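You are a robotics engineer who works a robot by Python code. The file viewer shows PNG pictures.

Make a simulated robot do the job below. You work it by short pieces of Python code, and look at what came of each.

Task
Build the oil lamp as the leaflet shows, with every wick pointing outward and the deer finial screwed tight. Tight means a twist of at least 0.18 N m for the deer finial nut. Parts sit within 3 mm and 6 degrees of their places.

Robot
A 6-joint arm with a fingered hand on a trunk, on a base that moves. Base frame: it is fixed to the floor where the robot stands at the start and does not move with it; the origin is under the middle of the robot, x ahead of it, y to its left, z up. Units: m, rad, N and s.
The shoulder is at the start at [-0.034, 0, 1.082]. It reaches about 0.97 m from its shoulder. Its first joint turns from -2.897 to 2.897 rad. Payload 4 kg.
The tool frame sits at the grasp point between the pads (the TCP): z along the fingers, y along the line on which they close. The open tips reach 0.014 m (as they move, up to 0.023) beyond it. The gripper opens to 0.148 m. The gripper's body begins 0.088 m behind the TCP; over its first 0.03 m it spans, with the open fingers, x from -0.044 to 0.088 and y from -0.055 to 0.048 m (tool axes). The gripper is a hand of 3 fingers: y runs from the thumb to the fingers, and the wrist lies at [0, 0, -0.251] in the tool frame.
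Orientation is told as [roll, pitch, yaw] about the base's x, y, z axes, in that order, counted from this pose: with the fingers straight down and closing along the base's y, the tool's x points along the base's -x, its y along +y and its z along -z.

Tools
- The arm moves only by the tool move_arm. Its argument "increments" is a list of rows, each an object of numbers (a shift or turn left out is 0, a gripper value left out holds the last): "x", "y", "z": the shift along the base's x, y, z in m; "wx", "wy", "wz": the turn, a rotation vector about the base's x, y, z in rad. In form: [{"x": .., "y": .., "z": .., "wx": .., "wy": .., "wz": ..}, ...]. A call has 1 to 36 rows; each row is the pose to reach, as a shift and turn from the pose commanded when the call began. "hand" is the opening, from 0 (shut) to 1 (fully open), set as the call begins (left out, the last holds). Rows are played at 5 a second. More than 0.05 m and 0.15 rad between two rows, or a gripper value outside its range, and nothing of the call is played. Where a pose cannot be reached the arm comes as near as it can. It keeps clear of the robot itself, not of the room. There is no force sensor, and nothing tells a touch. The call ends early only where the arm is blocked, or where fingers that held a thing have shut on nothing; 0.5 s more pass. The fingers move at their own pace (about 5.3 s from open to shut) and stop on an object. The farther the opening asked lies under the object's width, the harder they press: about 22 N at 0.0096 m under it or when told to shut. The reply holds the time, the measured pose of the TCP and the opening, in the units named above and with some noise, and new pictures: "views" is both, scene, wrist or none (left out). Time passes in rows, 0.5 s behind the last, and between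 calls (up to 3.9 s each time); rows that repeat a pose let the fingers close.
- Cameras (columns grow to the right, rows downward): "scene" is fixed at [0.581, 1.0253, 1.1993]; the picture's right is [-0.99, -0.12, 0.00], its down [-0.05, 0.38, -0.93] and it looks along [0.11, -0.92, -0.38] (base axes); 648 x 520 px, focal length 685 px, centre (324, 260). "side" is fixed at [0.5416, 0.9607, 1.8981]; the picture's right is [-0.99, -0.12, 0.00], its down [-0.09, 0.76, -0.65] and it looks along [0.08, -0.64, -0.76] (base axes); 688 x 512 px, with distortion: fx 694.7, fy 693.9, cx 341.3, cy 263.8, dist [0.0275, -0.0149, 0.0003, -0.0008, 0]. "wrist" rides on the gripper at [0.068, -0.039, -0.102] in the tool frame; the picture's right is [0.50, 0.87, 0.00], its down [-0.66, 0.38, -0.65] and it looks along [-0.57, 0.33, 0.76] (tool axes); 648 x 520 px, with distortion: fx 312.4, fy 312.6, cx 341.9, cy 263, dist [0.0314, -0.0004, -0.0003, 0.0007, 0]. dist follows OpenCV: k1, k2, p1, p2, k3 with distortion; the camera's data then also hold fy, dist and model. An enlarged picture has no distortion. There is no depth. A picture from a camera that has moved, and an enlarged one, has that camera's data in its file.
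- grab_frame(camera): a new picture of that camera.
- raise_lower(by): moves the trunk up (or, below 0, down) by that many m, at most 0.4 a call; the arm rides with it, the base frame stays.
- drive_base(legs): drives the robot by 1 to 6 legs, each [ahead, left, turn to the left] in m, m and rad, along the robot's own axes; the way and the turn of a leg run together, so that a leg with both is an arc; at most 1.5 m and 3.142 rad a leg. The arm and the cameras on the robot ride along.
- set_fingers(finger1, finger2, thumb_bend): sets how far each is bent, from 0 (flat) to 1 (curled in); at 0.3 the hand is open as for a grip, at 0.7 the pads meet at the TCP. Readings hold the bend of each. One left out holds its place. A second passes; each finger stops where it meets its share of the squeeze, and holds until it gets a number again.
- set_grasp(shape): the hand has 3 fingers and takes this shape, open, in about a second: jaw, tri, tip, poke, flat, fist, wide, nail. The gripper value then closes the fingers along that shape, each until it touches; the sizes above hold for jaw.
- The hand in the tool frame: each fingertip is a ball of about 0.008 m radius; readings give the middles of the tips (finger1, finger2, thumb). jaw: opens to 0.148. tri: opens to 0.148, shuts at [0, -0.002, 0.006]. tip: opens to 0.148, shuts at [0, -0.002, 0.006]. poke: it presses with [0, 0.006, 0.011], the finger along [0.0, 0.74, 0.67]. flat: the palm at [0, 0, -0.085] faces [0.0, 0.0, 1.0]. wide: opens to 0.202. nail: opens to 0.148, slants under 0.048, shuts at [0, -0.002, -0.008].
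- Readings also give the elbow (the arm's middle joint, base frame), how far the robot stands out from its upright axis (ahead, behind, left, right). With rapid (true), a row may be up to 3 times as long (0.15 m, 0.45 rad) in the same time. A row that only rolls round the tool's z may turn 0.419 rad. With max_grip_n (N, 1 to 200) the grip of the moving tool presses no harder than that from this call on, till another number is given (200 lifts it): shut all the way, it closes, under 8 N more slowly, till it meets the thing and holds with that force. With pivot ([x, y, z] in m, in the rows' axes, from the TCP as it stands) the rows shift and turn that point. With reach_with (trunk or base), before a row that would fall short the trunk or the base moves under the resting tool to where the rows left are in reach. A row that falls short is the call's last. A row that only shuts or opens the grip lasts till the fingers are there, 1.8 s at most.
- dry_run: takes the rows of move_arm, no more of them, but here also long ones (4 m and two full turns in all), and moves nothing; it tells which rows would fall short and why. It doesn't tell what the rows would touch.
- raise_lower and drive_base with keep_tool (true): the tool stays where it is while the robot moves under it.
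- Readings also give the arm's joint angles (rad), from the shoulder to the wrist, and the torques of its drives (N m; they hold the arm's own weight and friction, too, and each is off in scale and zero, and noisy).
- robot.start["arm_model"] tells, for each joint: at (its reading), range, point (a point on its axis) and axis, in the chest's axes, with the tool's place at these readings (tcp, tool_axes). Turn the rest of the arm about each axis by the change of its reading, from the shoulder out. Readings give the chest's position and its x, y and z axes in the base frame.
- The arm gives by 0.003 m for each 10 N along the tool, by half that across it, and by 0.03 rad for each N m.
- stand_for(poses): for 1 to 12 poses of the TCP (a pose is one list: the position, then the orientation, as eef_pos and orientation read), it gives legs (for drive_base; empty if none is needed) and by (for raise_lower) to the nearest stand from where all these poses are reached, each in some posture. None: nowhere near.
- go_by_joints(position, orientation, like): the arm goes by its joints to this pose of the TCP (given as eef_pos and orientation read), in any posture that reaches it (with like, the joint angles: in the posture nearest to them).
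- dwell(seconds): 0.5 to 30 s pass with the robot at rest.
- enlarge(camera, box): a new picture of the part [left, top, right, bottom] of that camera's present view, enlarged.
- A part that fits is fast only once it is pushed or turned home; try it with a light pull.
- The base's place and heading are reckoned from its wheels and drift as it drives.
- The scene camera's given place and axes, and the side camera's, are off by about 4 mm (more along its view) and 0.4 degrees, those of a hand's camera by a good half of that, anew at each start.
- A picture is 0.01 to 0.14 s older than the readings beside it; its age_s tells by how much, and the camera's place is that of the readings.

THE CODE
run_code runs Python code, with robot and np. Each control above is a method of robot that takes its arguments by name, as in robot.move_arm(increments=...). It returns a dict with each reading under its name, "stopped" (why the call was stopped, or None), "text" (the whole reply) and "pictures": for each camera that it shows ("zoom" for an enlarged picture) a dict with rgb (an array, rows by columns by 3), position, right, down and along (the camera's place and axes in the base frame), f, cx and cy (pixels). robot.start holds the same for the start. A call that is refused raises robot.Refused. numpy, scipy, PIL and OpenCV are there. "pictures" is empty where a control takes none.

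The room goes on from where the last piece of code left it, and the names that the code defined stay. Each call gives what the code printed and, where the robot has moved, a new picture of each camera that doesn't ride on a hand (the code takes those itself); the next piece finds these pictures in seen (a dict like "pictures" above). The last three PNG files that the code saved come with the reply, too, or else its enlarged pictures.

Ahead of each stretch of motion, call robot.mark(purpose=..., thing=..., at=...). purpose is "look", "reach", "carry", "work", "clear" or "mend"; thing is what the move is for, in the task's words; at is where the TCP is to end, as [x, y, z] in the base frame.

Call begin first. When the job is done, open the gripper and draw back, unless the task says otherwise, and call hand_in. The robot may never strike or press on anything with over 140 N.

Request:
begin()

```text
The code runs in /workdir/runs/start0.
time_s: 0.0
eef_pos: [0.2881, -0.1915, 1.0041]
orientation: [-0.001, -0.001, -0.001]
gripper_width: 0.1478
shape: jaw
bend: [0.3, 0.3, 0.3]
fingertips: [[0.0702, 0.0408, 0.0062], [-0.0718, 0.0411, 0.0061], [0.0002, -0.0819, 0.0056]]
joint angles: [0.588, -0.014, 0.0, 2.143, 0.119, 0.878, -2.229]
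joint torques: [-0.46, -8.84, 0.16, -5.18, -0.04, 0.05, -0.02]
elbow: [0.0541, -0.0184, 1.449]
trunk travel left (down, up): [-0.234, 0.083]
robot x, y, heading: [0.0029, 0.0029, 0.006]
stands out: [0.37, 0.299, 0.356, 0.283]
chest position: [-0.0628, 0.0002, 1.0857]
chest axes: [[0.9865, 0.0, -0.164], [0.0, 1.0, 0.0], [0.164, 0.0, 0.9865]]
at 0 s; pictures: scene, side
```

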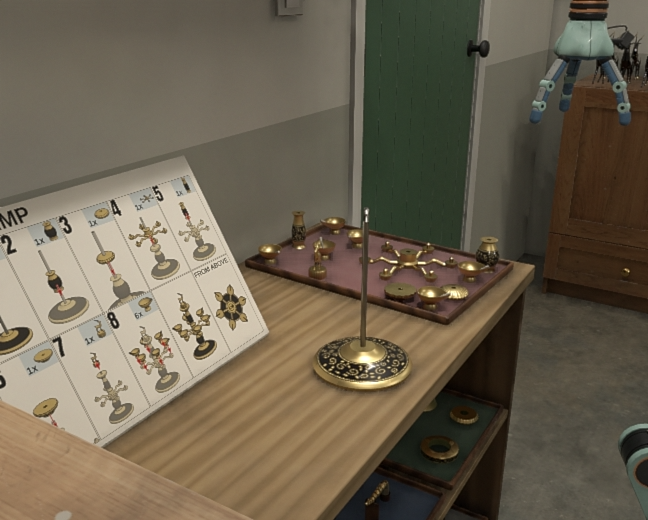

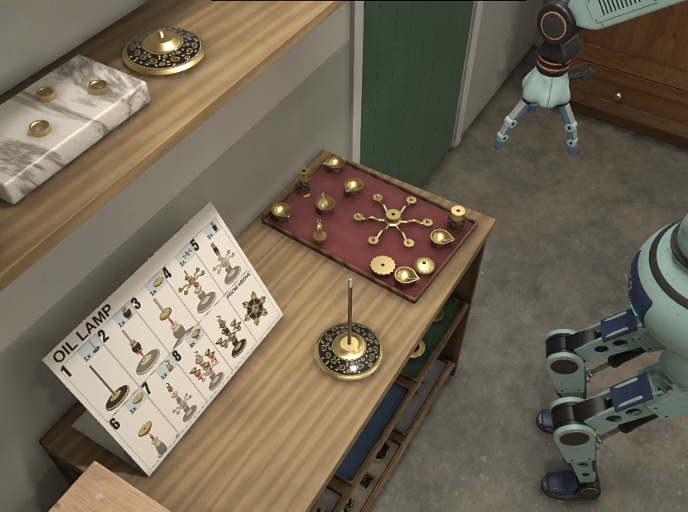

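```python
from PIL import Image
import json
print(robot.start.keys())
print(robot.start['text'])
print(robot.start['arm_model'])
def save(p,name):
    Image.fromarray(np.asarray(p['rgb']).astype(np.uint8)).save(name)
def zoom(cam,box,name):
    r=robot.enlarge(camera=cam,box=box)
    p=r['pictures']['zoom']
    save(p,name)
    return p
z=zoom('side',[30,190,300,480],'a.png')
print({k:(v if k!='rgb' else v.shape) for k,v in z.items()})
z=zoom('scene',[0,150,280,450],'b.png')
z=zoom('side',[255,140,495,310],'c.png')
```

```text
dict_keys(['stopped', 'text', 'time_s', 'eef_pos', 'orientation', 'gripper_width', 'shape', 'bend', 'fingertips', 'joint angles', 'joint torques', 'elbow', 'trunk travel left (down, up)', 'robot x, y, heading', 'stands out', 'chest position', 'chest axes', 'pictures', 'arm_model'])
time_s: 0.0
eef_pos: [0.2881, -0.1915, 1.0041]
orientation: [-0.001, -0.001, -0.001]
gripper_width: 0.1478
shape: jaw
bend: [0.3, 0.3, 0.3]
fingertips: [[0.0702, 0.0408, 0.0062], [-0.0718, 0.0411, 0.0061], [0.0002, -0.0819, 0.0056]]
joint angles: [0.588, -0.014, 0.0, 2.143, 0.119, 0.878, -2.229]
joint torques: [-0.46, -8.84, 0.16, -5.18, -0.04, 0.05, -0.02]
elbow: [0.0541, -0.0184, 1.449]
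trunk travel left (down, up): [-0.234, 0.083]
robot x, y, heading: [0.0029, 0.0029, 0.006]
stands out: [0.37, 0.299, 0.356, 0.283]
chest position: [-0.0628, 0.0002, 1.0857]
chest axes: [[0.9865, 0.0, -0.164], [0.0, 1.0, 0.0], [0.164, 0.0, 0.9865]]
{'at': [0.58765, -0.01326, 0.0, 2.14292, 0.11851, 0.87773, -2.22809], 'range': [[-2.86234, 2.86234], [-1.46608, 2.05949], [0.0, 0.0], [0.03491, 2.56563], [-2.86234, 2.86234], [-2.00713, 2.00713], [-3.00197, 3.00197]], 'point': [[0.03, 0.0, -0.1675], [0.03, 0.0, 0.0], [0.0288, 0.0008, 0.1123], [0.0575, -0.0183, 0.3749], [0.1523, -0.0815, 0.3485], [0.3182, -0.192, 0.2239], [0.3297, -0.192, 0.1548]], 'axis': [[0.0, 0.0, -1.0], [0.5544, 0.8323, 0.0], [0.0, 0.0, 0.0], [0.5544, 0.8323, 0.0], [0.7057, -0.47, -0.5302], [0.6027, 0.7917, 0.1002], [0.1641, -0.0001, -0.9864]], 'slides': [False, False, False, False, False, False, False], 'tcp': [0.3593, -0.192, -0.0234], 'tool_axes': [[-0.9864, 0.0, -0.1641], [0.0, 1.0, -0.0001], [0.1641, -0.0001, -0.9864]]}
{'position': array([0.5416, 0.9607, 1.8981]), 'right': array([-0.9931, -0.1171,  0.    ]), 'down': array([-0.0892,  0.7566, -0.6478]), 'along': array([ 0.0759, -0.6433, -0.7618]), 'f': 1222.2, 'cx': 624.4, 'cy': 129.9, 'age_s': 0.117, 'rgb': (510, 688, 3)}
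at 0 s; pictures: a.png, b.png, c.png
```

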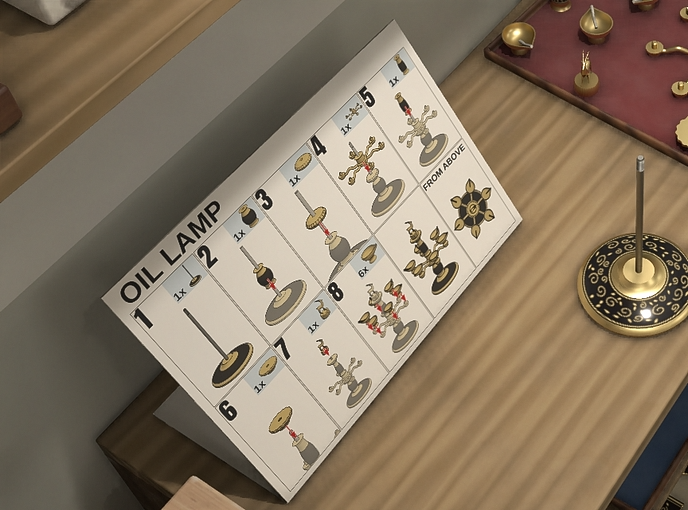

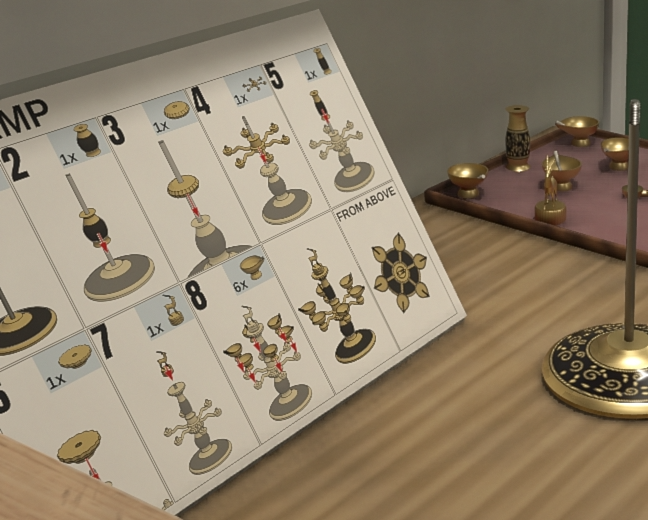

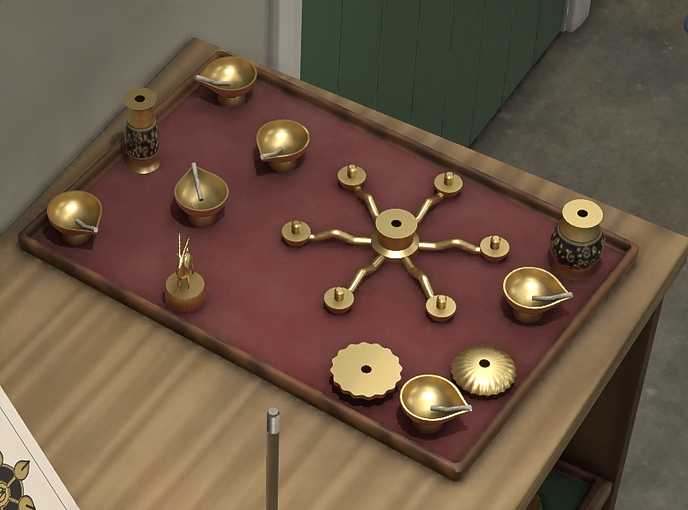

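```python
z=zoom('scene',[0,205,108,292],'a.png')
z=zoom('scene',[80,180,188,290],'b.png')
z=zoom('scene',[130,165,238,275],'c.png')
```

```text
at 0 s; pictures: a.png, b.png, c.png
```

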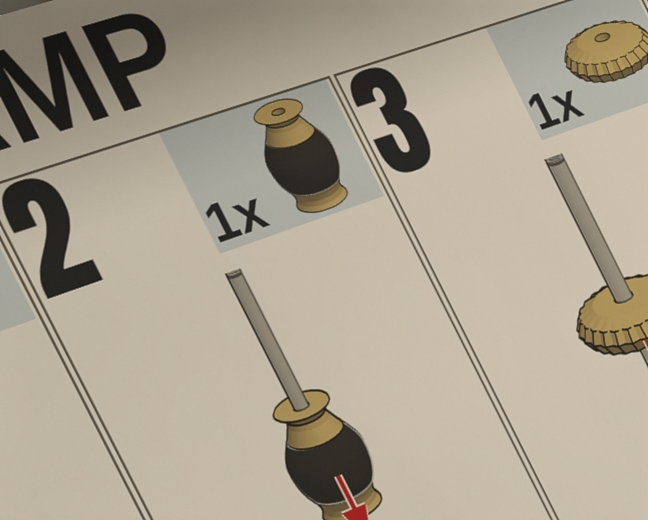

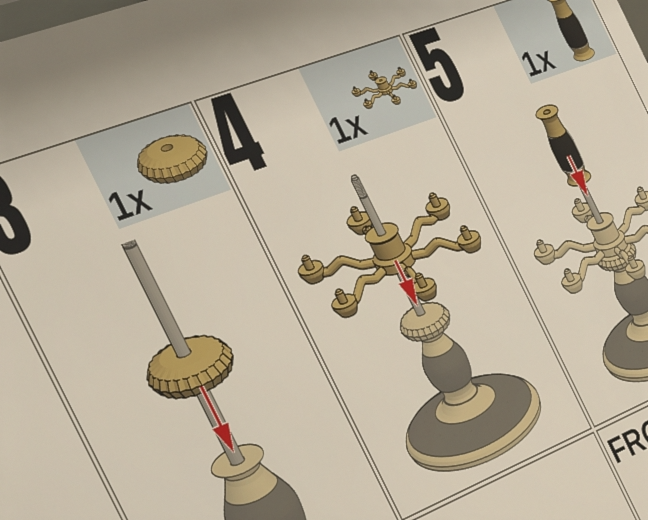

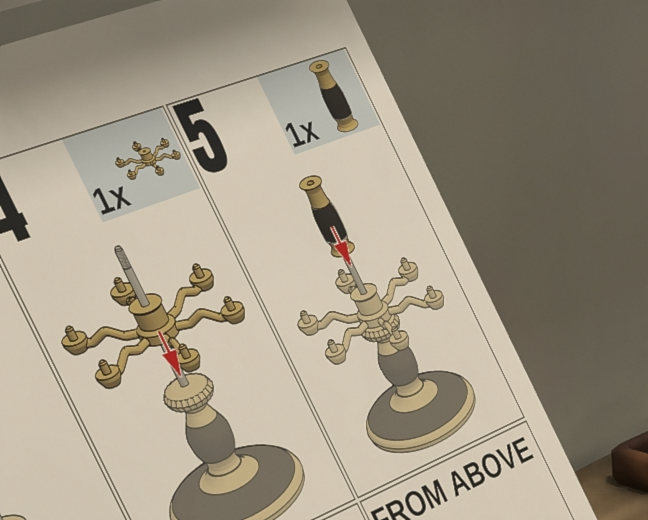

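```python
z=zoom('scene',[0,335,108,435],'a.png')
z=zoom('scene',[70,295,190,430],'b.png')
z=zoom('scene',[160,265,270,370],'c.png')
```

```text
at 0 s; pictures: a.png, b.png, c.png
```

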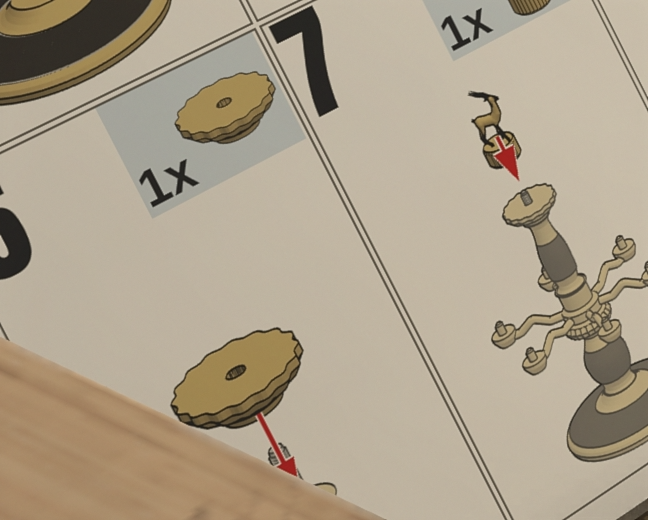

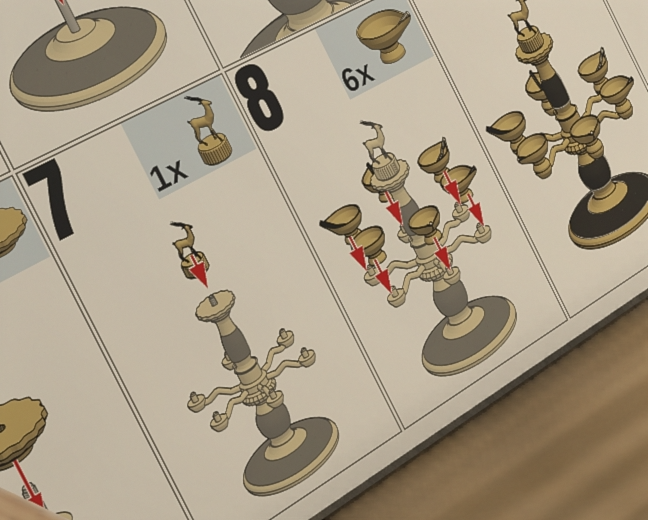

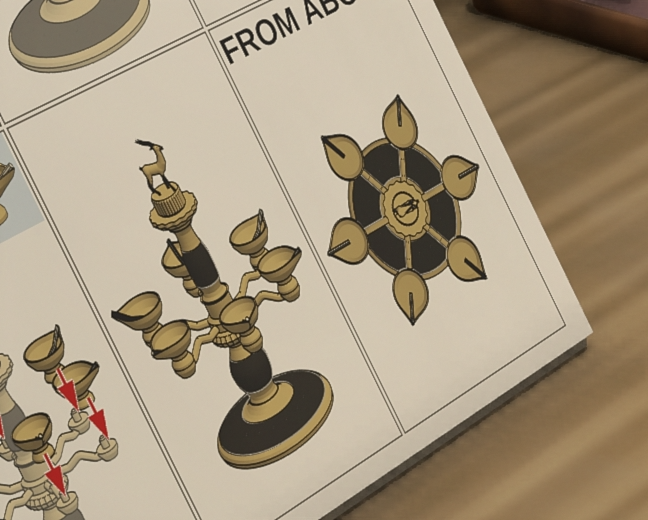

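```python
Z={}
Z['sc1']=zoom('scene',[245,200,353,287],'a.png')
Z['sc2']=zoom('scene',[340,215,448,302],'b.png')
Z['sc3']=zoom('scene',[405,228,513,315],'c.png')
for k in Z: print(k,{a:b for a,b in Z[k].items() if a!='rgb'})
```

```text
sc1 {'position': array([0.581 , 1.0253, 1.1993]), 'right': array([-0.9928, -0.1201,  0.    ]), 'down': array([-0.0455,  0.3758, -0.9256]), 'along': array([ 0.1112, -0.9189, -0.3786]), 'f': 4093.2, 'cx': 473.4, 'cy': 358.6, 'age_s': 0.093}
sc2 {'position': array([0.581 , 1.0253, 1.1993]), 'right': array([-0.9928, -0.1201,  0.    ]), 'down': array([-0.0455,  0.3758, -0.9256]), 'along': array([ 0.1112, -0.9189, -0.3786]), 'f': 4093.2, 'cx': -94.4, 'cy': 269.0, 'age_s': 0.093}
sc3 {'position': array([0.581 , 1.0253, 1.1993]), 'right': array([-0.9928, -0.1201,  0.    ]), 'down': array([-0.0455,  0.3758, -0.9256]), 'along': array([ 0.1112, -0.9189, -0.3786]), 'f': 4093.2, 'cx': -482.9, 'cy': 191.3, 'age_s': 0.093}
at 0 s; pictures: a.png, b.png, c.png
```

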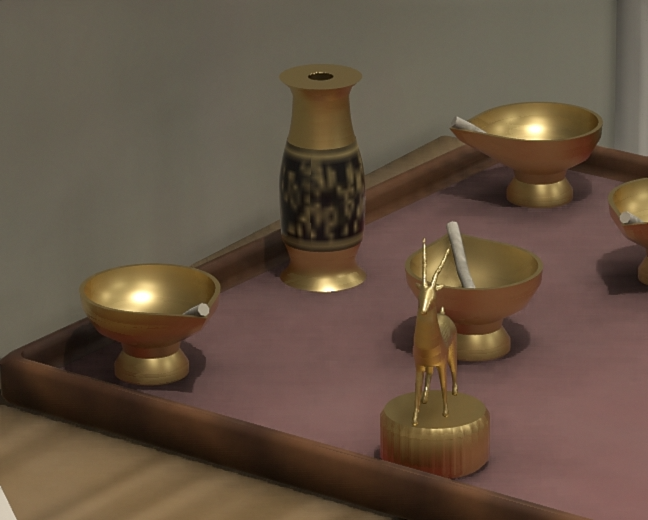

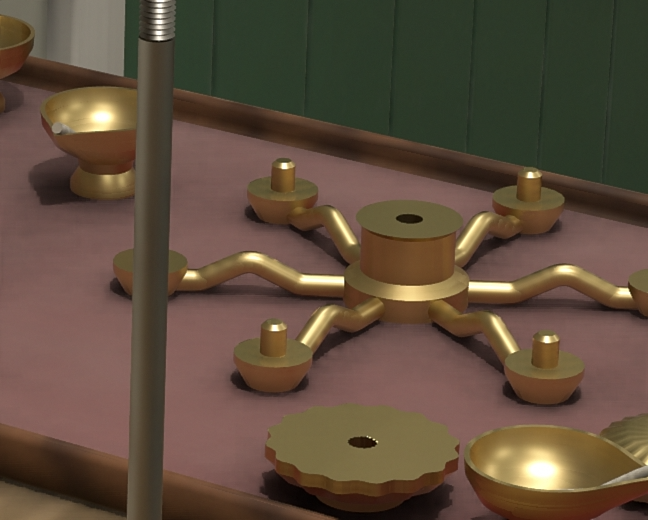

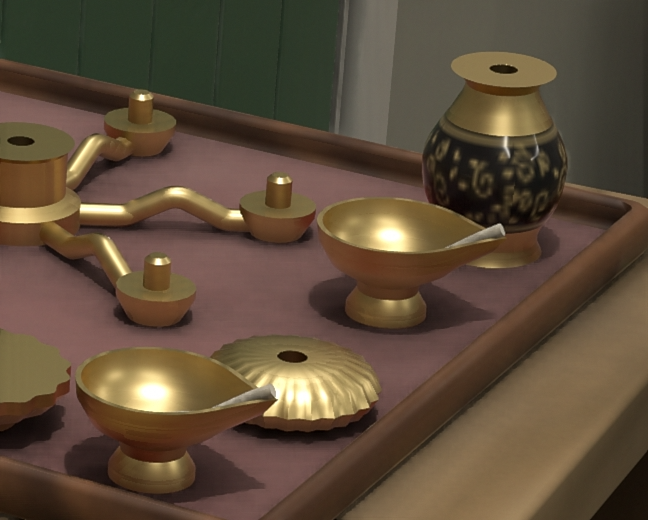

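```python
Z['si1']=zoom('side',[262,150,377,250],'a.png')
Z['si2']=zoom('side',[340,180,455,265],'b.png')
Z['si3']=zoom('side',[360,200,475,290],'c.png')
for k in Z: print(k,{a:b for a,b in Z[k].items() if a in('f','cx','cy')})
```

```text
sc1 {'f': 4093.2, 'cx': 473.4, 'cy': 358.6}
sc2 {'f': 4093.2, 'cx': -94.4, 'cy': 269.0}
sc3 {'f': 4093.2, 'cx': -482.9, 'cy': 191.3}
si1 {'f': 3537.2, 'cx': 454.7, 'cy': 579.8}
si2 {'f': 4157.4, 'cx': 7.8, 'cy': 502.0}
si3 {'f': 3930.9, 'cx': -87.1, 'cy': 361.2}
at 0 s; pictures: a.png, b.png, c.png
```

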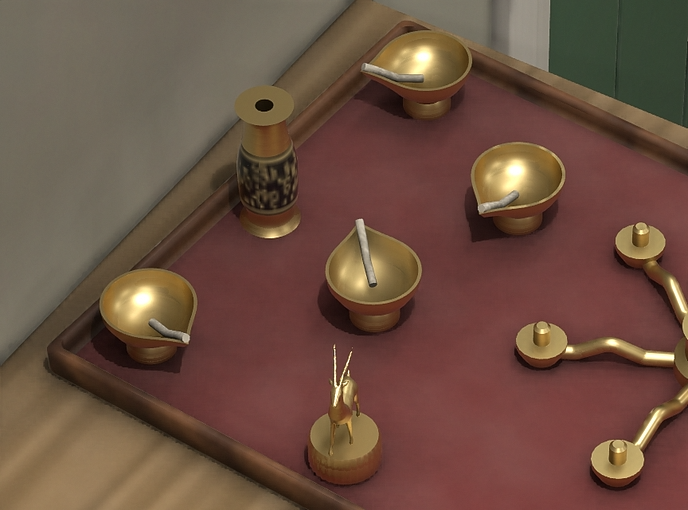

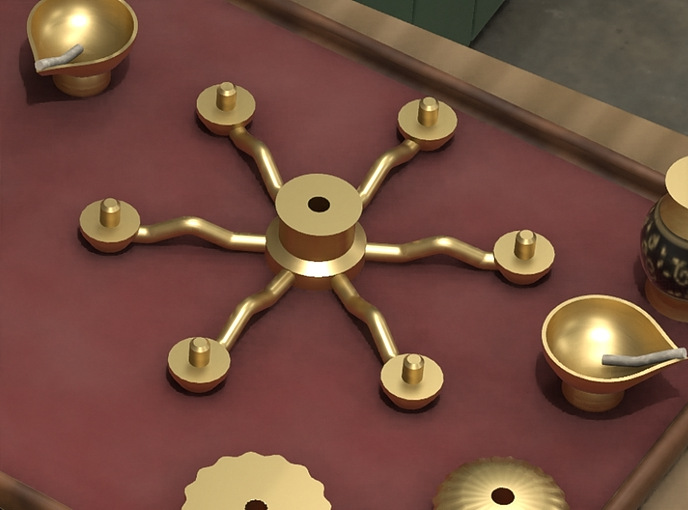

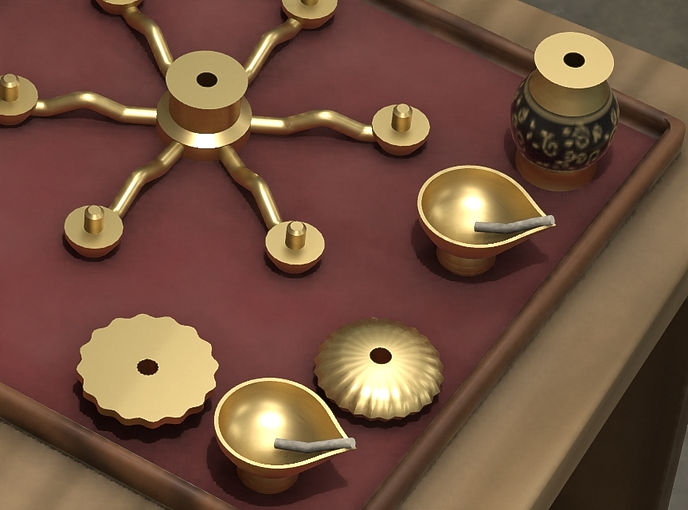

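```python
Z['scb']=zoom('scene',[260,195,470,400],'a.png')
Z['sib']=zoom('side',[290,270,410,390],'b.png')
r=robot.grab_frame(camera='wrist')
w=r['pictures']['wrist']; save(w,'c.png')
print({a:b for a,b in w.items() if a!='rgb'})
```

```text
{'position': array([ 0.2194, -0.2307,  1.1061]), 'right': array([-4.994e-01,  8.664e-01,  6.000e-04]), 'down': array([0.6556, 0.3775, 0.654 ]), 'along': array([ 0.5663,  0.3269, -0.7565]), 'f': 312.4, 'cx': 341.9, 'cy': 263.0, 'fy': 312.6, 'dist': array([ 0.0314, -0.0004, -0.0003,  0.0007,  0.    ]), 'model': 'radial', 'age_s': 0.093}
at 0 s; pictures: a.png, b.png, c.png
```

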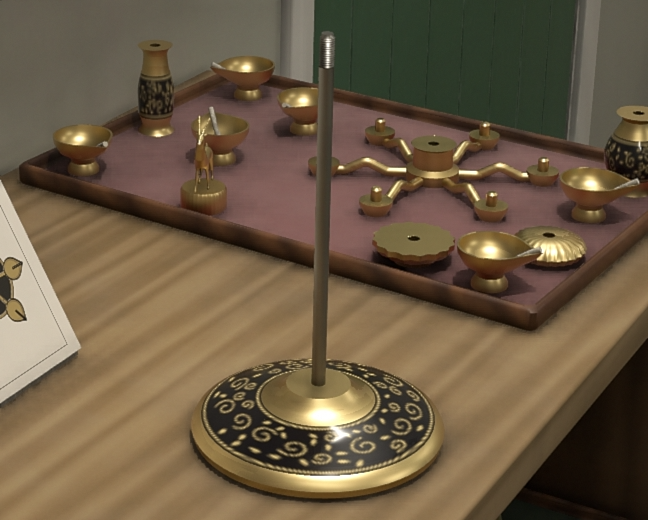

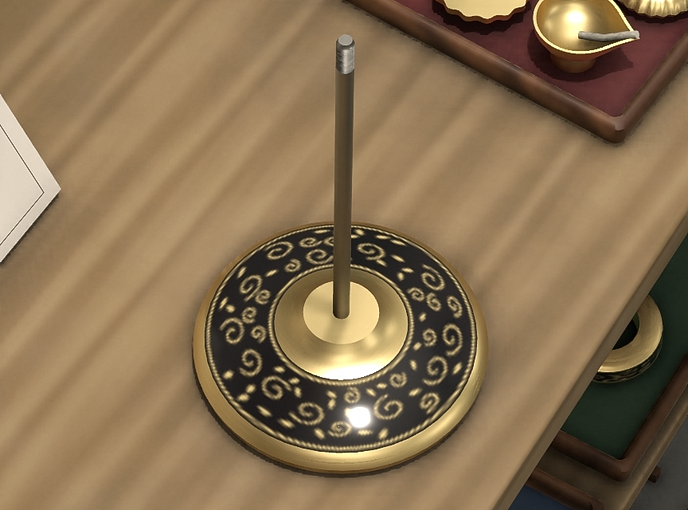

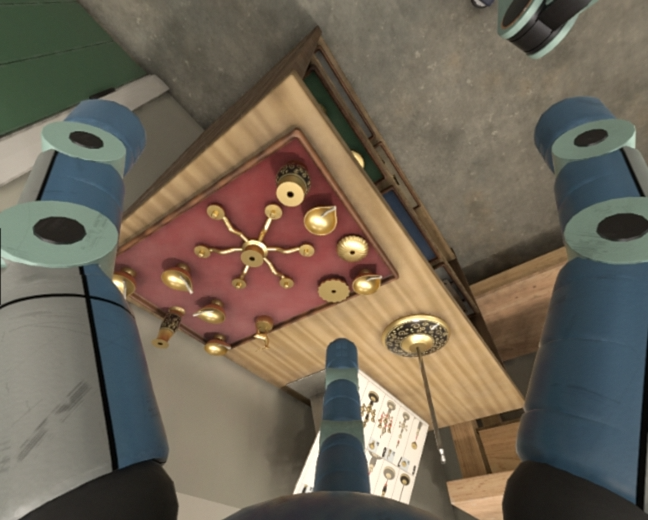

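```python
Z['w1']=zoom('wrist',[265,155,395,305],'a.png')
Z['w2']=zoom('wrist',[150,195,325,360],'b.png')
Z['w3']=zoom('wrist',[370,305,480,475],'c.png')
for k in ['w1','w2','w3']: print(k,{a:b for a,b in Z[k].items() if a!='rgb'})
```

```text
w1 {'position': array([ 0.2194, -0.2307,  1.1061]), 'right': array([-4.994e-01,  8.664e-01,  6.000e-04]), 'down': array([0.6556, 0.3775, 0.654 ]), 'along': array([ 0.5663,  0.3269, -0.7565]), 'f': 1086.4, 'cx': 365.2, 'cy': 373.7, 'age_s': 0.093}
w2 {'position': array([ 0.2194, -0.2307,  1.1061]), 'right': array([-4.994e-01,  8.664e-01,  6.000e-04]), 'down': array([0.6556, 0.3775, 0.654 ]), 'along': array([ 0.5663,  0.3269, -0.7565]), 'f': 986.8, 'cx': 650.5, 'cy': 214.2, 'age_s': 0.093}
w3 {'position': array([ 0.2194, -0.2307,  1.1061]), 'right': array([-4.994e-01,  8.664e-01,  6.000e-04]), 'down': array([0.6556, 0.3775, 0.654 ]), 'along': array([ 0.5663,  0.3269, -0.7565]), 'f': 970.3, 'cx': 68.1, 'cy': -129.6, 'age_s': 0.093}
at 0 s; pictures: a.png, b.png, c.png
```

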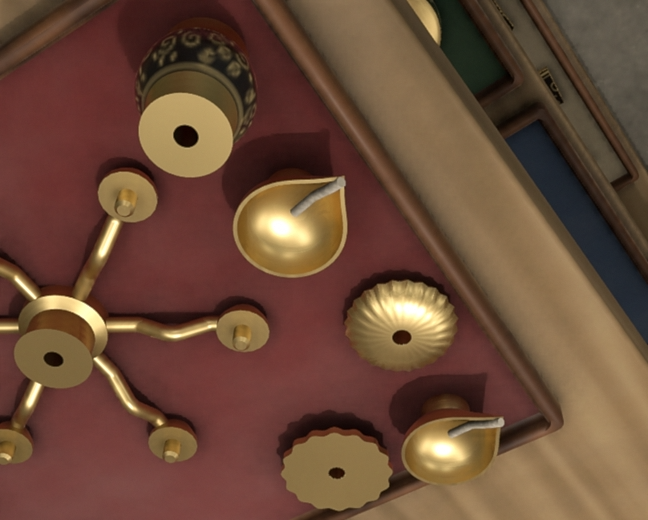

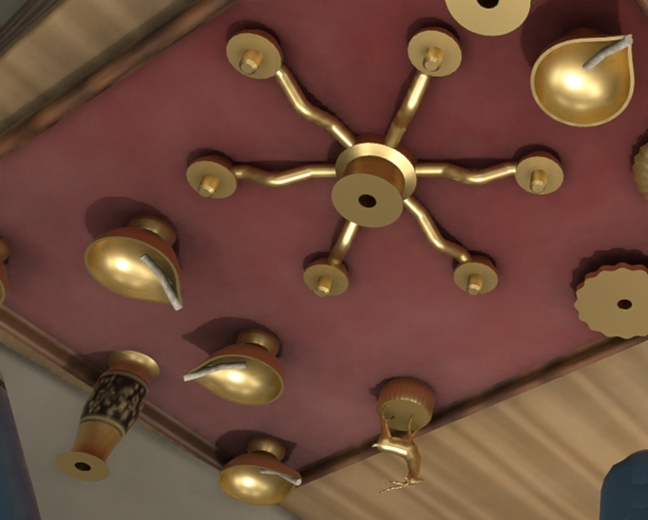

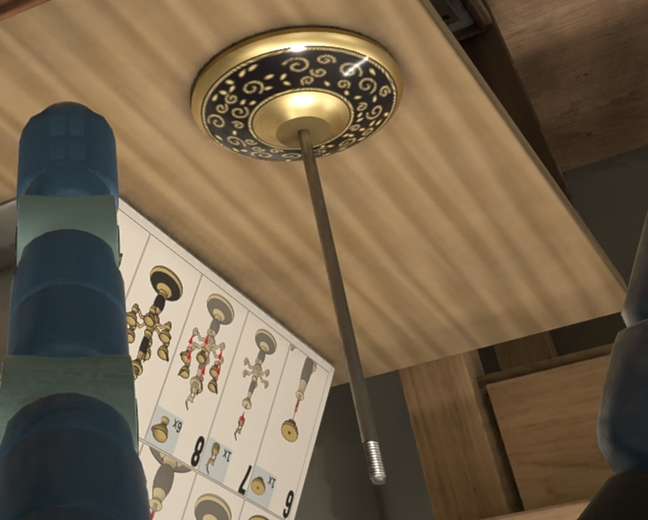

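```python
import cv2
from scipy.optimize import least_squares
from scipy.spatial.transform import Rotation as Rot
np.set_printoptions(precision=4,suppress=True,linewidth=150)
def camR(p):
    M=np.array([p['right'],p['down'],p['along']],float).T
    u,s,vt=np.linalg.svd(M); return u@vt
def ray(p,uv):
    d=camR(p)@np.array([(uv[0]-p['cx'])/p['f'],(uv[1]-p['cy'])/p['f'],1.0]); return np.array(p['position'],float),d/np.linalg.norm(d)
def proj(p,X):
    c=(np.asarray(X,float)-p['position'])@camR(p)
    return np.stack([p['cx']+p['f']*c[...,0]/c[...,2],p['cy']+p['f']*c[...,1]/c[...,2]],-1)
def tri(obs):
    A=np.zeros((3,3));b=np.zeros(3)
    for p,uv in obs:
        o,d=ray(p,uv);M=np.eye(3)-np.outer(d,d);A+=M;b+=M@o
    X=np.linalg.solve(A,b)
    return X,[np.linalg.norm(np.cross(X-ray(p,uv)[0],ray(p,uv)[1])) for p,uv in obs]
def onz(p,uv,z):
    o,d=ray(p,uv);return o+d*(z-o[2])/d[2]
def darkc(p,uv,r=20):
    g=cv2.cvtColor(np.asarray(p['rgb']).astype(np.uint8),cv2.COLOR_RGB2GRAY).astype(float)
    u,v=int(round(uv[0])),int(round(uv[1]))
    sub=g[max(v-r,0):v+r+1,max(u-r,0):u+r+1]
    lo=g[v-1:v+2,u-1:u+2].mean(); hi=np.median(sub[sub>lo+25])
    m=(sub<(lo+hi)/2).astype(np.uint8)
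    n,lab=cv2.connectedComponents(m)
    l=lab[v-max(v-r,0),u-max(u-r,0)]
    ys,xs=np.nonzero(lab==l)
    return (xs.mean()+max(u-r,0),ys.mean()+max(v-r,0)),(xs.max()-xs.min()+1,ys.max()-ys.min()+1)
O={'fat':[('sc3',(503.5,69)),('si3',(574,59.5)),('w1',(185.5,135.5))],
'spider':[('sc2',(409,218.5)),('si2',(319,204)),('w2',(367,201))],
'rib':[('sc3',(292,356.5)),('si3',(381,355.5)),('w1',(402,337.5))],
'plate':[('sc2',(363,442)),('si3',(147.5,367)),('w1',(337,473))],
'slim':[('sc1',(320.5,76)),('si1',(264,105)),('w2',(83,466))]}
for k in O:
    new=[]
    for n,uv in O[k]:
        c,sz=darkc(Z[n],uv); print(k,n,uv,np.round(c,1),sz); new.append((n,c))
    O[k]=new
O['rodtop']=[('scb',(328,33.5)),('sib',(345,40)),('w3',(378.5,481))]
O['rodbot']=[('scb',(318.5,383)),('sib',(341.5,312.5)),('w3',(304,133))]
O['p0']=[('sc2',(283.5,161)),('si2',(226.5,87)),('w2',(246,67))]
O['p1']=[('sc2',(530,170)),('si2',(429,102)),('w2',(431,66))]
O['p2']=[('sc3',(279,175)),('si2',(526,235)),('w2',(537,188))]
O['p3']=[('sc2',(546,335)),('si2',(414,359.5)),('w2',(474,289))]
O['p4']=[('sc2',(274,323)),('si2',(199.5,342.5)),('w2',(323,291))]
for k in O:
    X,e=tri([(Z[n],uv) for n,uv in O[k]]);print(k,X,np.array(e)*1000, tri([(Z[n],uv) for n,uv in O[k][:2]])[0])
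```

```text
fat sc3 (503.5, 69) [503.3  68.9] (np.int64(28), np.int64(9))
fat si3 (574, 59.5) [573.7  59.6] (np.int64(21), np.int64(15))
fat w1 (185.5, 135.5) [185.4 135.7] (np.int64(25), np.int64(22))
spider sc2 (409, 218.5) [409.  218.4] (np.int64(27), np.int64(10))
spider si2 (319, 204) [318.5 204. ] (np.int64(22), np.int64(15))
spider w2 (367, 201) [367.  200.6] (np.int64(17), np.int64(14))
rib sc3 (292, 356.5) [292.  356.3] (np.int64(31), np.int64(12))
rib si3 (381, 355.5) [380.2 355.4] (np.int64(22), np.int64(17))
rib w1 (402, 337.5) [401.2 337. ] (np.int64(19), np.int64(15))
plate sc2 (363, 442) [361.6 442.1] (np.int64(29), np.int64(12))
plate si3 (147.5, 367) [147.2 366.7] (np.int64(21), np.int64(16))
plate w1 (337, 473) [336.4 472.6] (np.int64(16), np.int64(12))
slim sc1 (320.5, 76) [320.6  76.2] (np.int64(25), np.int64(7))
slim si1 (264, 105) [263.7 105.1] (np.int64(18), np.int64(13))
slim w2 (83, 466) [ 82.2 466.1] (np.int64(16), np.int64(9))
fat [ 0.4141 -0.1924  0.7565] [6.6377 7.5937 1.6469] [ 0.4121 -0.2037  0.7492]
spider [ 0.5625 -0.1946  0.7259] [6.2152 7.8446 3.5873] [ 0.5612 -0.2052  0.7176]
rib [ 0.483  -0.0598  0.7151] [6.5698 7.1009 1.4591] [ 0.4819 -0.0709  0.7068]
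plate [ 0.5741 -0.0426  0.7161] [6.2227 7.2066 2.2708] [ 0.5734 -0.053   0.7075]
slim [ 0.7852 -0.2714  0.7716] [7.2605 7.4673 6.7991] [ 0.7857 -0.2826  0.7616]
rodtop [0.6228 0.1839 0.9328] [6.9504 6.1464 3.3786] [0.6232 0.1729 0.9237]
rodbot [0.6228 0.1839 0.7288] [5.9998 6.3165 1.5274] [0.6231 0.1752 0.7204]
p0 [ 0.591  -0.2851  0.6885] [24.8135 10.7949 35.1549] [ 0.6034 -0.2766  0.7085]
p1 [ 0.509  -0.2134  0.7347] [20.7804 26.1503 36.2703] [ 0.5206 -0.278   0.7084]
p2 [ 0.4855 -0.1384  0.7553] [18.2422 18.641   8.4664] [ 0.4785 -0.2065  0.7091]
p3 [ 0.5339 -0.1184  0.7383] [21.6844 22.5078 40.0806] [ 0.5188 -0.134   0.7093]
p4 [ 0.6149 -0.1727  0.7023] [10.7157 30.7475 41.0163] [ 0.6016 -0.1321  0.71  ]
at 0 s; pictures: none, as the robot has not moved
```

```python
O['p0'][2]=('w2',(206,191));O['p1'][2]=('w2',(246,67));O['p2'][2]=('w2',(431,66));O['p3'][2]=('w2',(537,188));O['p4'][2]=('w2',(474,289))
for k in O:
    X,e=tri([(Z[n],uv) for n,uv in O[k]]);print(k,X,np.array(e)*1000)
Z['sch']=zoom('scene',[510,20,648,135],'a.png')
Z['sih']=zoom('side',[480,60,610,165],'b.png')
R0=np.diag([-1.,1,-1])
def toolR(ori): return Rot.from_euler('xyz',ori).as_matrix()@R0
s=robot.start
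tips=np.array(s['eef_pos'])+np.array(s['fingertips'])@toolR(s['orientation']).T
print(tips,proj(Z['sch'],tips),proj(Z['sih'],tips))
```

```text
fat [ 0.4141 -0.1924  0.7565] [6.6377 7.5937 1.6469]
spider [ 0.5625 -0.1946  0.7259] [6.2152 7.8446 3.5873]
rib [ 0.483  -0.0598  0.7151] [6.5698 7.1009 1.4591]
plate [ 0.5741 -0.0426  0.7161] [6.2227 7.2066 2.2708]
slim [ 0.7852 -0.2714  0.7716] [7.2605 7.4673 6.7991]
rodtop [0.6228 0.1839 0.9328] [6.9504 6.1464 3.3786]
rodbot [0.6228 0.1839 0.7288] [5.9998 6.3165 1.5274]
p0 [ 0.6046 -0.2662  0.7168] [6.2491 7.9208 4.2722]
p1 [ 0.5224 -0.2687  0.7157] [6.0394 8.0878 3.7525]
p2 [ 0.4802 -0.1958  0.7167] [6.3975 7.8893 2.4172]
p3 [ 0.5202 -0.1226  0.718 ] [6.426  7.7445 2.5623]
p4 [ 0.6022 -0.1215  0.7185] [6.153  7.2985 2.773 ]
[[ 0.2179 -0.1506  0.9978]
 [ 0.3599 -0.1505  0.998 ]
 [ 0.2878 -0.2734  0.9986]] [[574.445  422.5528]
 [169.6517 413.5388]
 [302.3522 361.6782]] [[464.4143 427.6826]
 [112.9162 401.0175]
 [273.827  229.5878]]
at 0 s; pictures: a.png, b.png
```

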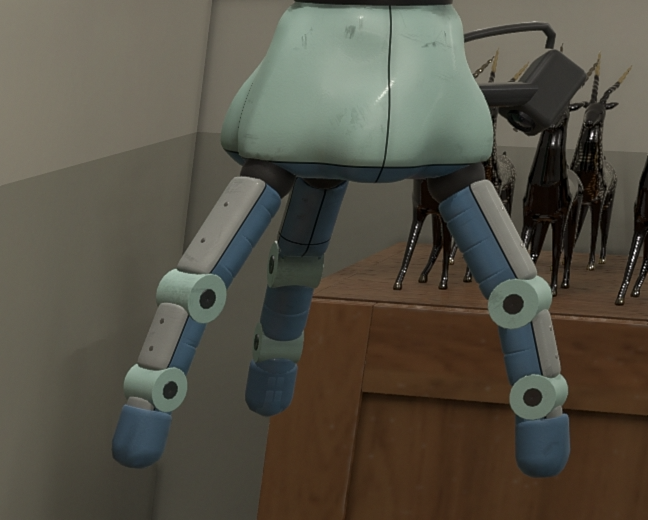

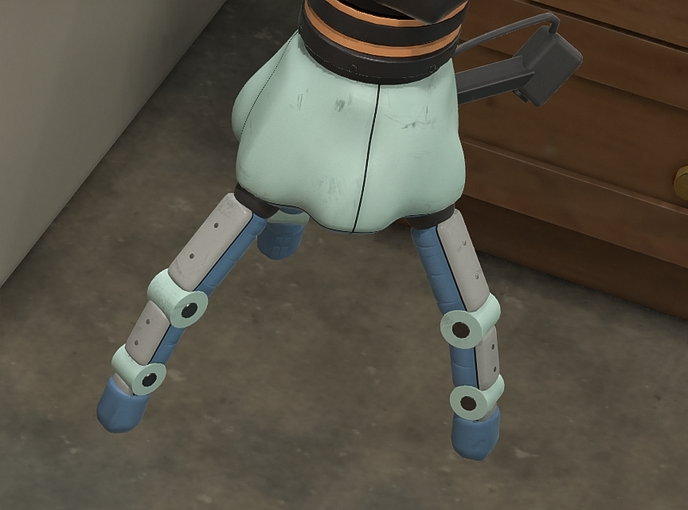

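```python
def camof(n): return {'sc':'scene','si':'side'}.get(n[:2],'wrist')
def corr(p,c):
    q=dict(p);R=camR(p)
    q['position']=np.array(p['position'],float)+R@c[:3]
    R2=R@Rot.from_rotvec(c[3:6]).as_matrix()
    q['right'],q['down'],q['along']=R2.T
    return q
K=[('sch',tips[0],(543,455)),('sch',tips[1],(137.5,446)),('sch',tips[2],(269,395)),('sih',tips[0],(475,439)),('sih',tips[1],(120.5,412)),('sih',tips[2],(281,241))]
names=list(O)
def res(x):
    C={'scene':x[:6],'side':x[6:12],'wrist':x[12:18]}
    P=dict(zip(names,x[18:].reshape(-1,3)));r=[]
    for k in names:
        for n,uv in O[k]:
            r+=list((proj(corr(Z[n],C[camof(n)]),P[k])-uv)/(1.0 if k in('fat','spider','rib','plate','slim') else 2))
    for n,X,uv in K: r+=list((proj(corr(Z[n],C[camof(n)]),X)-uv)/3)
    for c,sp,sr in(('scene',.004,.007),('side',.004,.007),('wrist',.0024,.004)):
        r+=list(C[c][:3]/sp)+list(C[c][3:]/sr)
    r+=list((P['rodtop']-P['rodbot'])[:2]/.0005)
    zz=np.array([P['p%d'%i][2] for i in range(5)]);r+=list((zz-zz.mean())/.0005)
    return np.array(r)
x0=np.r_[np.zeros(18),np.concatenate([tri([(Z[n],uv) for n,uv in O[k]])[0] for k in names])]
sol=least_squares(res,x0,x_scale=1e-3)
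C={'scene':sol.x[:6],'side':sol.x[6:12],'wrist':sol.x[12:18]};P=dict(zip(names,sol.x[18:].reshape(-1,3)))
print(C,sol.cost);print(np.round(sol.fun,1))
sd=np.sqrt(np.diag(np.linalg.inv(sol.jac.T@sol.jac)))
for i,k in enumerate(names):print(k,P[k],sd[18+3*i:21+3*i])
def cz(n): return corr(Z[n],C[camof(n)])
side=corr(robot.start['pictures']['side'],C['side']);scene=corr(robot.start['pictures']['scene'],C['scene'])
print('table corner',tri([(side,(495,220)),(scene,(534,266))]))
print('edge',onz(side,(305,511),0.69),onz(side,(495,220),0.69),onz(side,(323,151),0.69))
print('leaflet',tri([(side,(211,203)),(scene,(184,156))]),tri([(side,(284,315)),(scene,(269,334))]))
poses=[[*P['fat'][:2],0.725,0,0,0],[*P['slim'][:2],0.73,0,0,0],[*P['rodtop'][:2],1.0,0,0,0],[0.82,-0.17,0.72,0,0,0],[0.72,-0.36,0.72,0,0,0],[0.71,0.2,0.85,0,0,0]]
print(robot.stand_for(poses=poses)['text'])
for q in poses: print(q,robot.stand_for(poses=[q])['text'])
```

```text
{'scene': array([ 0.0036, -0.0025, -0.0036,  0.008 ,  0.0043,  0.0024]), 'side': array([-0.0014,  0.001 ,  0.0027,  0.0048, -0.0011,  0.0015]), 'wrist': array([-0.0015,  0.0004,  0.004 ,  0.0006, -0.0006,  0.0032])} 7.4046180017821515
[-0.1  0.   0.2 -0.   0.  -0.  -0.1 -0.  -0.1 -0.2  0.2 -0.2  0.1  0.1  0.2  0.2 -0.4  0.3  0.2  0.  -0.1  0.1 -0.3  0.2 -0.4 -0.2  0.3 -0.2  0.3
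 -0.4 -0.3 -0.3 -0.   0.2  0.2 -0.1  0.3 -0.1 -0.   0.  -0.2 -0.1  0.   0.3  0.1  0.1 -0.3  0.2 -0.1  0.1  0.  -0.5  0.4 -0.   0.1  0.1 -0.2 -0.1
  0.1 -0.1  0.1 -0.3 -0.3  0.1  0.2 -0.2  0.1  0.1  0.2  0.2 -0.5  0.5 -0.8  0.1  0.5  0.2  0.9 -0.2 -0.9 -0.1 -0.1  0.3 -0.1  0.1  0.9 -0.6 -0.9
  1.1  0.6  0.3 -0.4  0.2  0.7  0.7 -0.2  0.2 -0.6  0.2  1.7  0.2 -0.2  0.8 -0.1 -0.1  0.1 -0.1  0.1 -0.1 -0. ]
fat [ 0.4112 -0.193   0.7668] [0.0008 0.0017 0.0012]
spider [ 0.5585 -0.1961  0.7353] [0.001  0.0019 0.0015]
rib [ 0.4803 -0.0635  0.7232] [0.001  0.0017 0.0014]
plate [ 0.571  -0.0469  0.7234] [0.0011 0.0018 0.0016]
slim [ 0.7803 -0.273   0.7798] [0.0013 0.0023 0.0018]
rodtop [0.6208 0.1769 0.9359] [0.0013 0.0019 0.0016]
rodbot [0.6208 0.1769 0.7332] [0.0013 0.0019 0.002 ]
p0 [ 0.6001 -0.2665  0.7269] [0.0011 0.0022 0.0016]
p1 [ 0.5182 -0.2679  0.7268] [0.001  0.0021 0.0015]
p2 [ 0.4768 -0.1967  0.7269] [0.001  0.0019 0.0015]
p3 [ 0.5169 -0.1253  0.7268] [0.001  0.0019 0.0015]
p4 [ 0.5986 -0.1246  0.7268] [0.0011 0.002  0.0016]
table corner (array([ 0.315 , -0.2397,  0.6992]), [np.float64(0.00021443551018019392), np.float64(0.00021443551018010445)])
edge [0.6627 0.5065 0.69  ] [ 0.3134 -0.249   0.69  ] [ 0.7605 -0.4546  0.69  ]
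leaflet (array([0.9029, 0.0446, 0.9662]), [np.float64(0.00028707638049913734), np.float64(0.00028707638049894034)]) (array([0.7702, 0.0994, 0.702 ]), [np.float64(0.0008678454864739809), np.float64(0.0008678454864739656)])
legs: None
by: None
[np.float64(0.41115814631675224), np.float64(-0.19298295660754783), 0.725, 0, 0, 0] legs: []
by: 0.0
[np.float64(0.7802731095067833), np.float64(-0.2730366876610485), 0.73, 0, 0, 0] legs: [[0.375, -0.6, 0.0]]
by: 0.0
[np.float64(0.6207647921806623), np.float64(0.17687323391659276), 1.0, 0, 0, 0] legs: [[0.15, 0.075, 0.0]]
by: 0.0
[0.82, -0.17, 0.72, 0, 0, 0] legs: [[0.375, -0.6, 0.0]]
by: -0.1
[0.72, -0.36, 0.72, 0, 0, 0] legs: [[0.225, -0.525, 0.0]]
by: 0.0
[0.71, 0.2, 0.85, 0, 0, 0] legs: [[0.225, 0.225, 0.0]]
by: 0.0
at 0 s; pictures: scene, side
```

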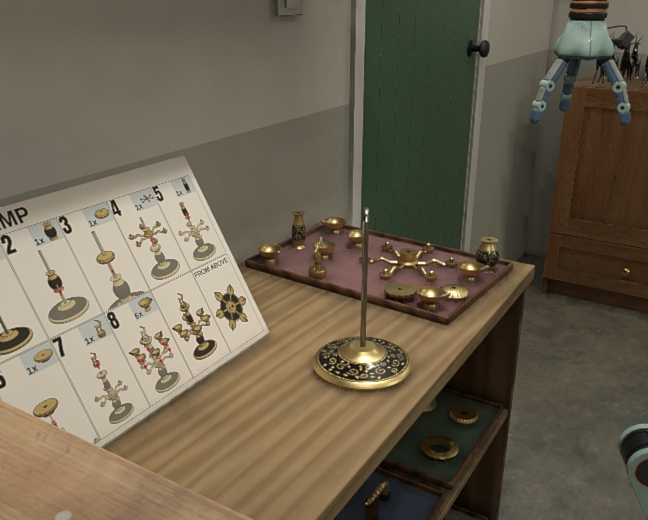

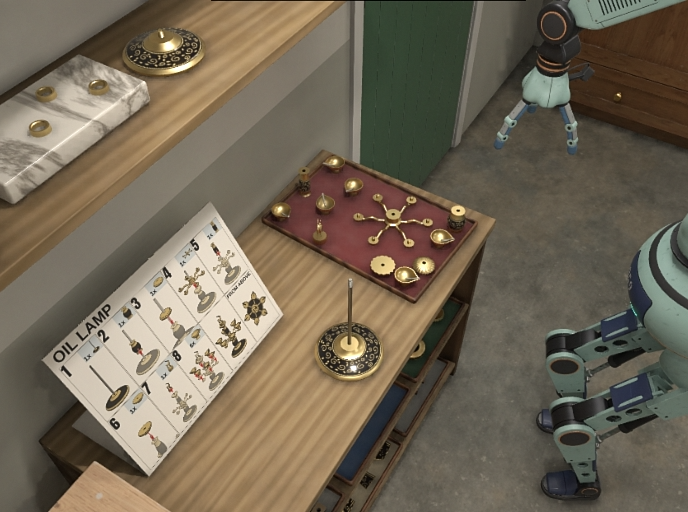

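```python
Z['sik']=zoom('side',[400,200,688,512],'a.png')
Z['sck']=zoom('scene',[380,250,648,520],'b.png')
Z['wk']=zoom('wrist',[260,0,648,300],'c.png')
```

```text
at 0 s; pictures: a.png, b.png, c.png
```

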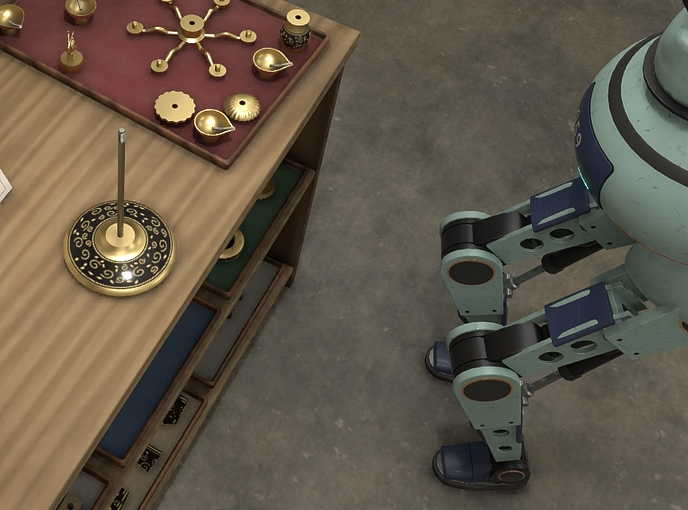

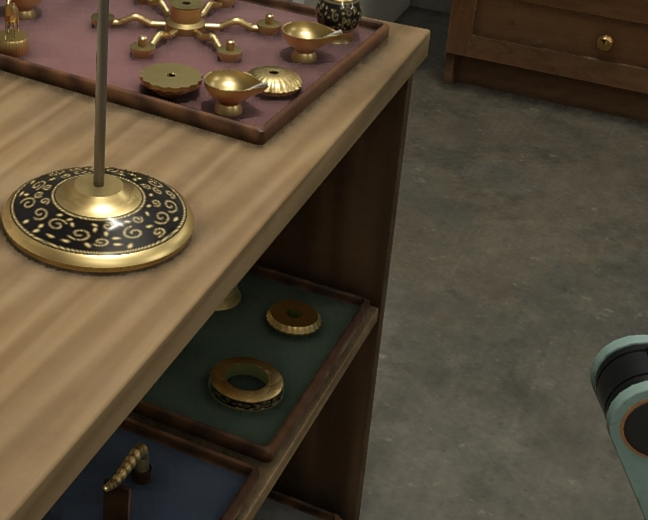

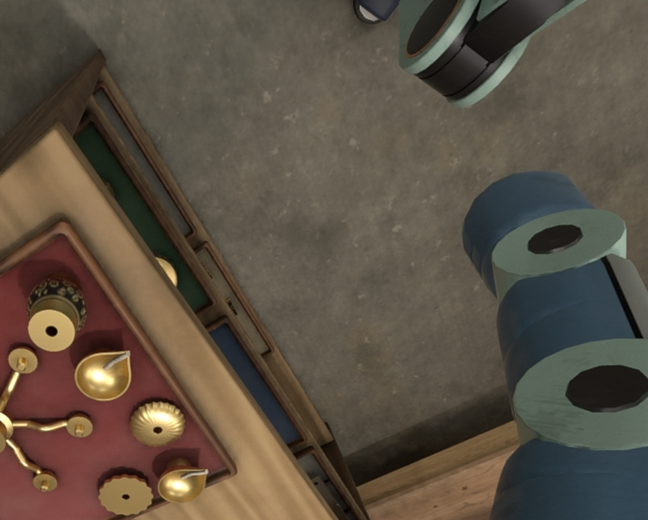

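```python
kn=tri([(cz('sik'),(471,273)),(cz('sck'),(649,428))]);print('right knee inner',kn)
print('left knee outer',onz(cz('sik'),(486,391),kn[0][2]),'front',onz(cz('sik'),(453,385),kn[0][2]),'right outer',onz(cz('wk'),(432,25),kn[0][2]))
print('toes',onz(cz('sik'),(432,466),0.01),onz(cz('sik'),(425,360),0.01))
print('table foot',onz(cz('sik'),(291,287),0),onz(cz('wk'),(100,50),0))
print('shelf corner',tri([(cz('sik'),(316,172)),(cz('sck'),(378,309))]))
a=onz(cz('sik'),(360,33),0.70);b=onz(cz('sik'),(50,508),0.70);print(a,b)
T=(b-a)[:2];T/=np.linalg.norm(T);N=np.array([T[1],-T[0]]);print(T,N,np.arctan2(N[1],N[0]),N@a[:2],T@a[:2])
for k in P:print(k,N@P[k][:2],T@P[k][:2])
am=s['arm_model'];pt=np.array(am['point'])
print(np.linalg.norm(pt[3]-pt[1]),np.linalg.norm(pt[5]-pt[3]),np.linalg.norm(np.array(am['tcp'])-pt[5]))
for dx in (0.30,0.33,0.36,0.39):
    print(dx,robot.dry_run(increments=[{'x':dx,'y':0.1915,'z':-0.27}])['text'])
```

```text
right knee inner (array([ 0.0954, -0.0637,  0.3678]), [np.float64(0.005203772752802759), np.float64(0.005203772752802882)])
left knee outer [0.087  0.14   0.3678] front [0.1339 0.1359 0.3678] right outer [0.0922 0.0607 0.3678]
toes [0.086  0.1007 0.01  ] [ 0.085  -0.1018  0.01  ]
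table foot [ 0.3294 -0.2354  0.    ] [ 0.3236 -0.2461  0.    ]
shelf corner (array([ 0.3335, -0.229 ,  0.3743]), [np.float64(0.0008570354125484247), np.float64(0.0008570354125484719)])
[ 0.3132 -0.2387  0.7   ] [0.6593 0.509  0.7   ]
[0.4201 0.9075] [ 0.9075 -0.4201] -0.43355306310016356 0.38446147910975786 -0.08504358184108568
fat 0.45418903162542673 -0.0024013277110134165
spider 0.5892192843671578 0.056707252121786074
rib 0.4625891778506856 0.14411764723668646
plate 0.5379159616981243 0.1973374128342933
slim 0.8227834472928787 0.08001598021113276
rodtop 0.4890268655086088 0.4212906275933985
rodbot 0.4890423339271295 0.4213577148378619
p0 0.6564863509156997 0.010252539330548587
p1 0.5828199487440783 -0.02540209098743115
p2 0.5153521847321997 0.02177600725663956
p3 0.5217177175004405 0.10345735851409213
p4 0.5955612591394078 0.1384017472989358
0.3763524279183011 0.34776023349428553 0.25069204215531055
0.3 every row is in reach
fingertips at the last pose, as now bent (base frame): [[0.516, 0.041, 0.729], [0.658, 0.041, 0.729], [0.587, -0.082, 0.729]]
0.33 every row is in reach
fingertips at the last pose, as now bent (base frame): [[0.546, 0.041, 0.729], [0.688, 0.041, 0.729], [0.617, -0.082, 0.729]]
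0.36 every row is in reach
fingertips at the last pose, as now bent (base frame): [[0.576, 0.041, 0.729], [0.718, 0.041, 0.729], [0.647, -0.082, 0.729]]
0.39 every row is in reach
fingertips at the last pose, as now bent (base frame): [[0.606, 0.041, 0.729], [0.748, 0.041, 0.729], [0.677, -0.082, 0.729]]
at 0 s; pictures: scene, side
```

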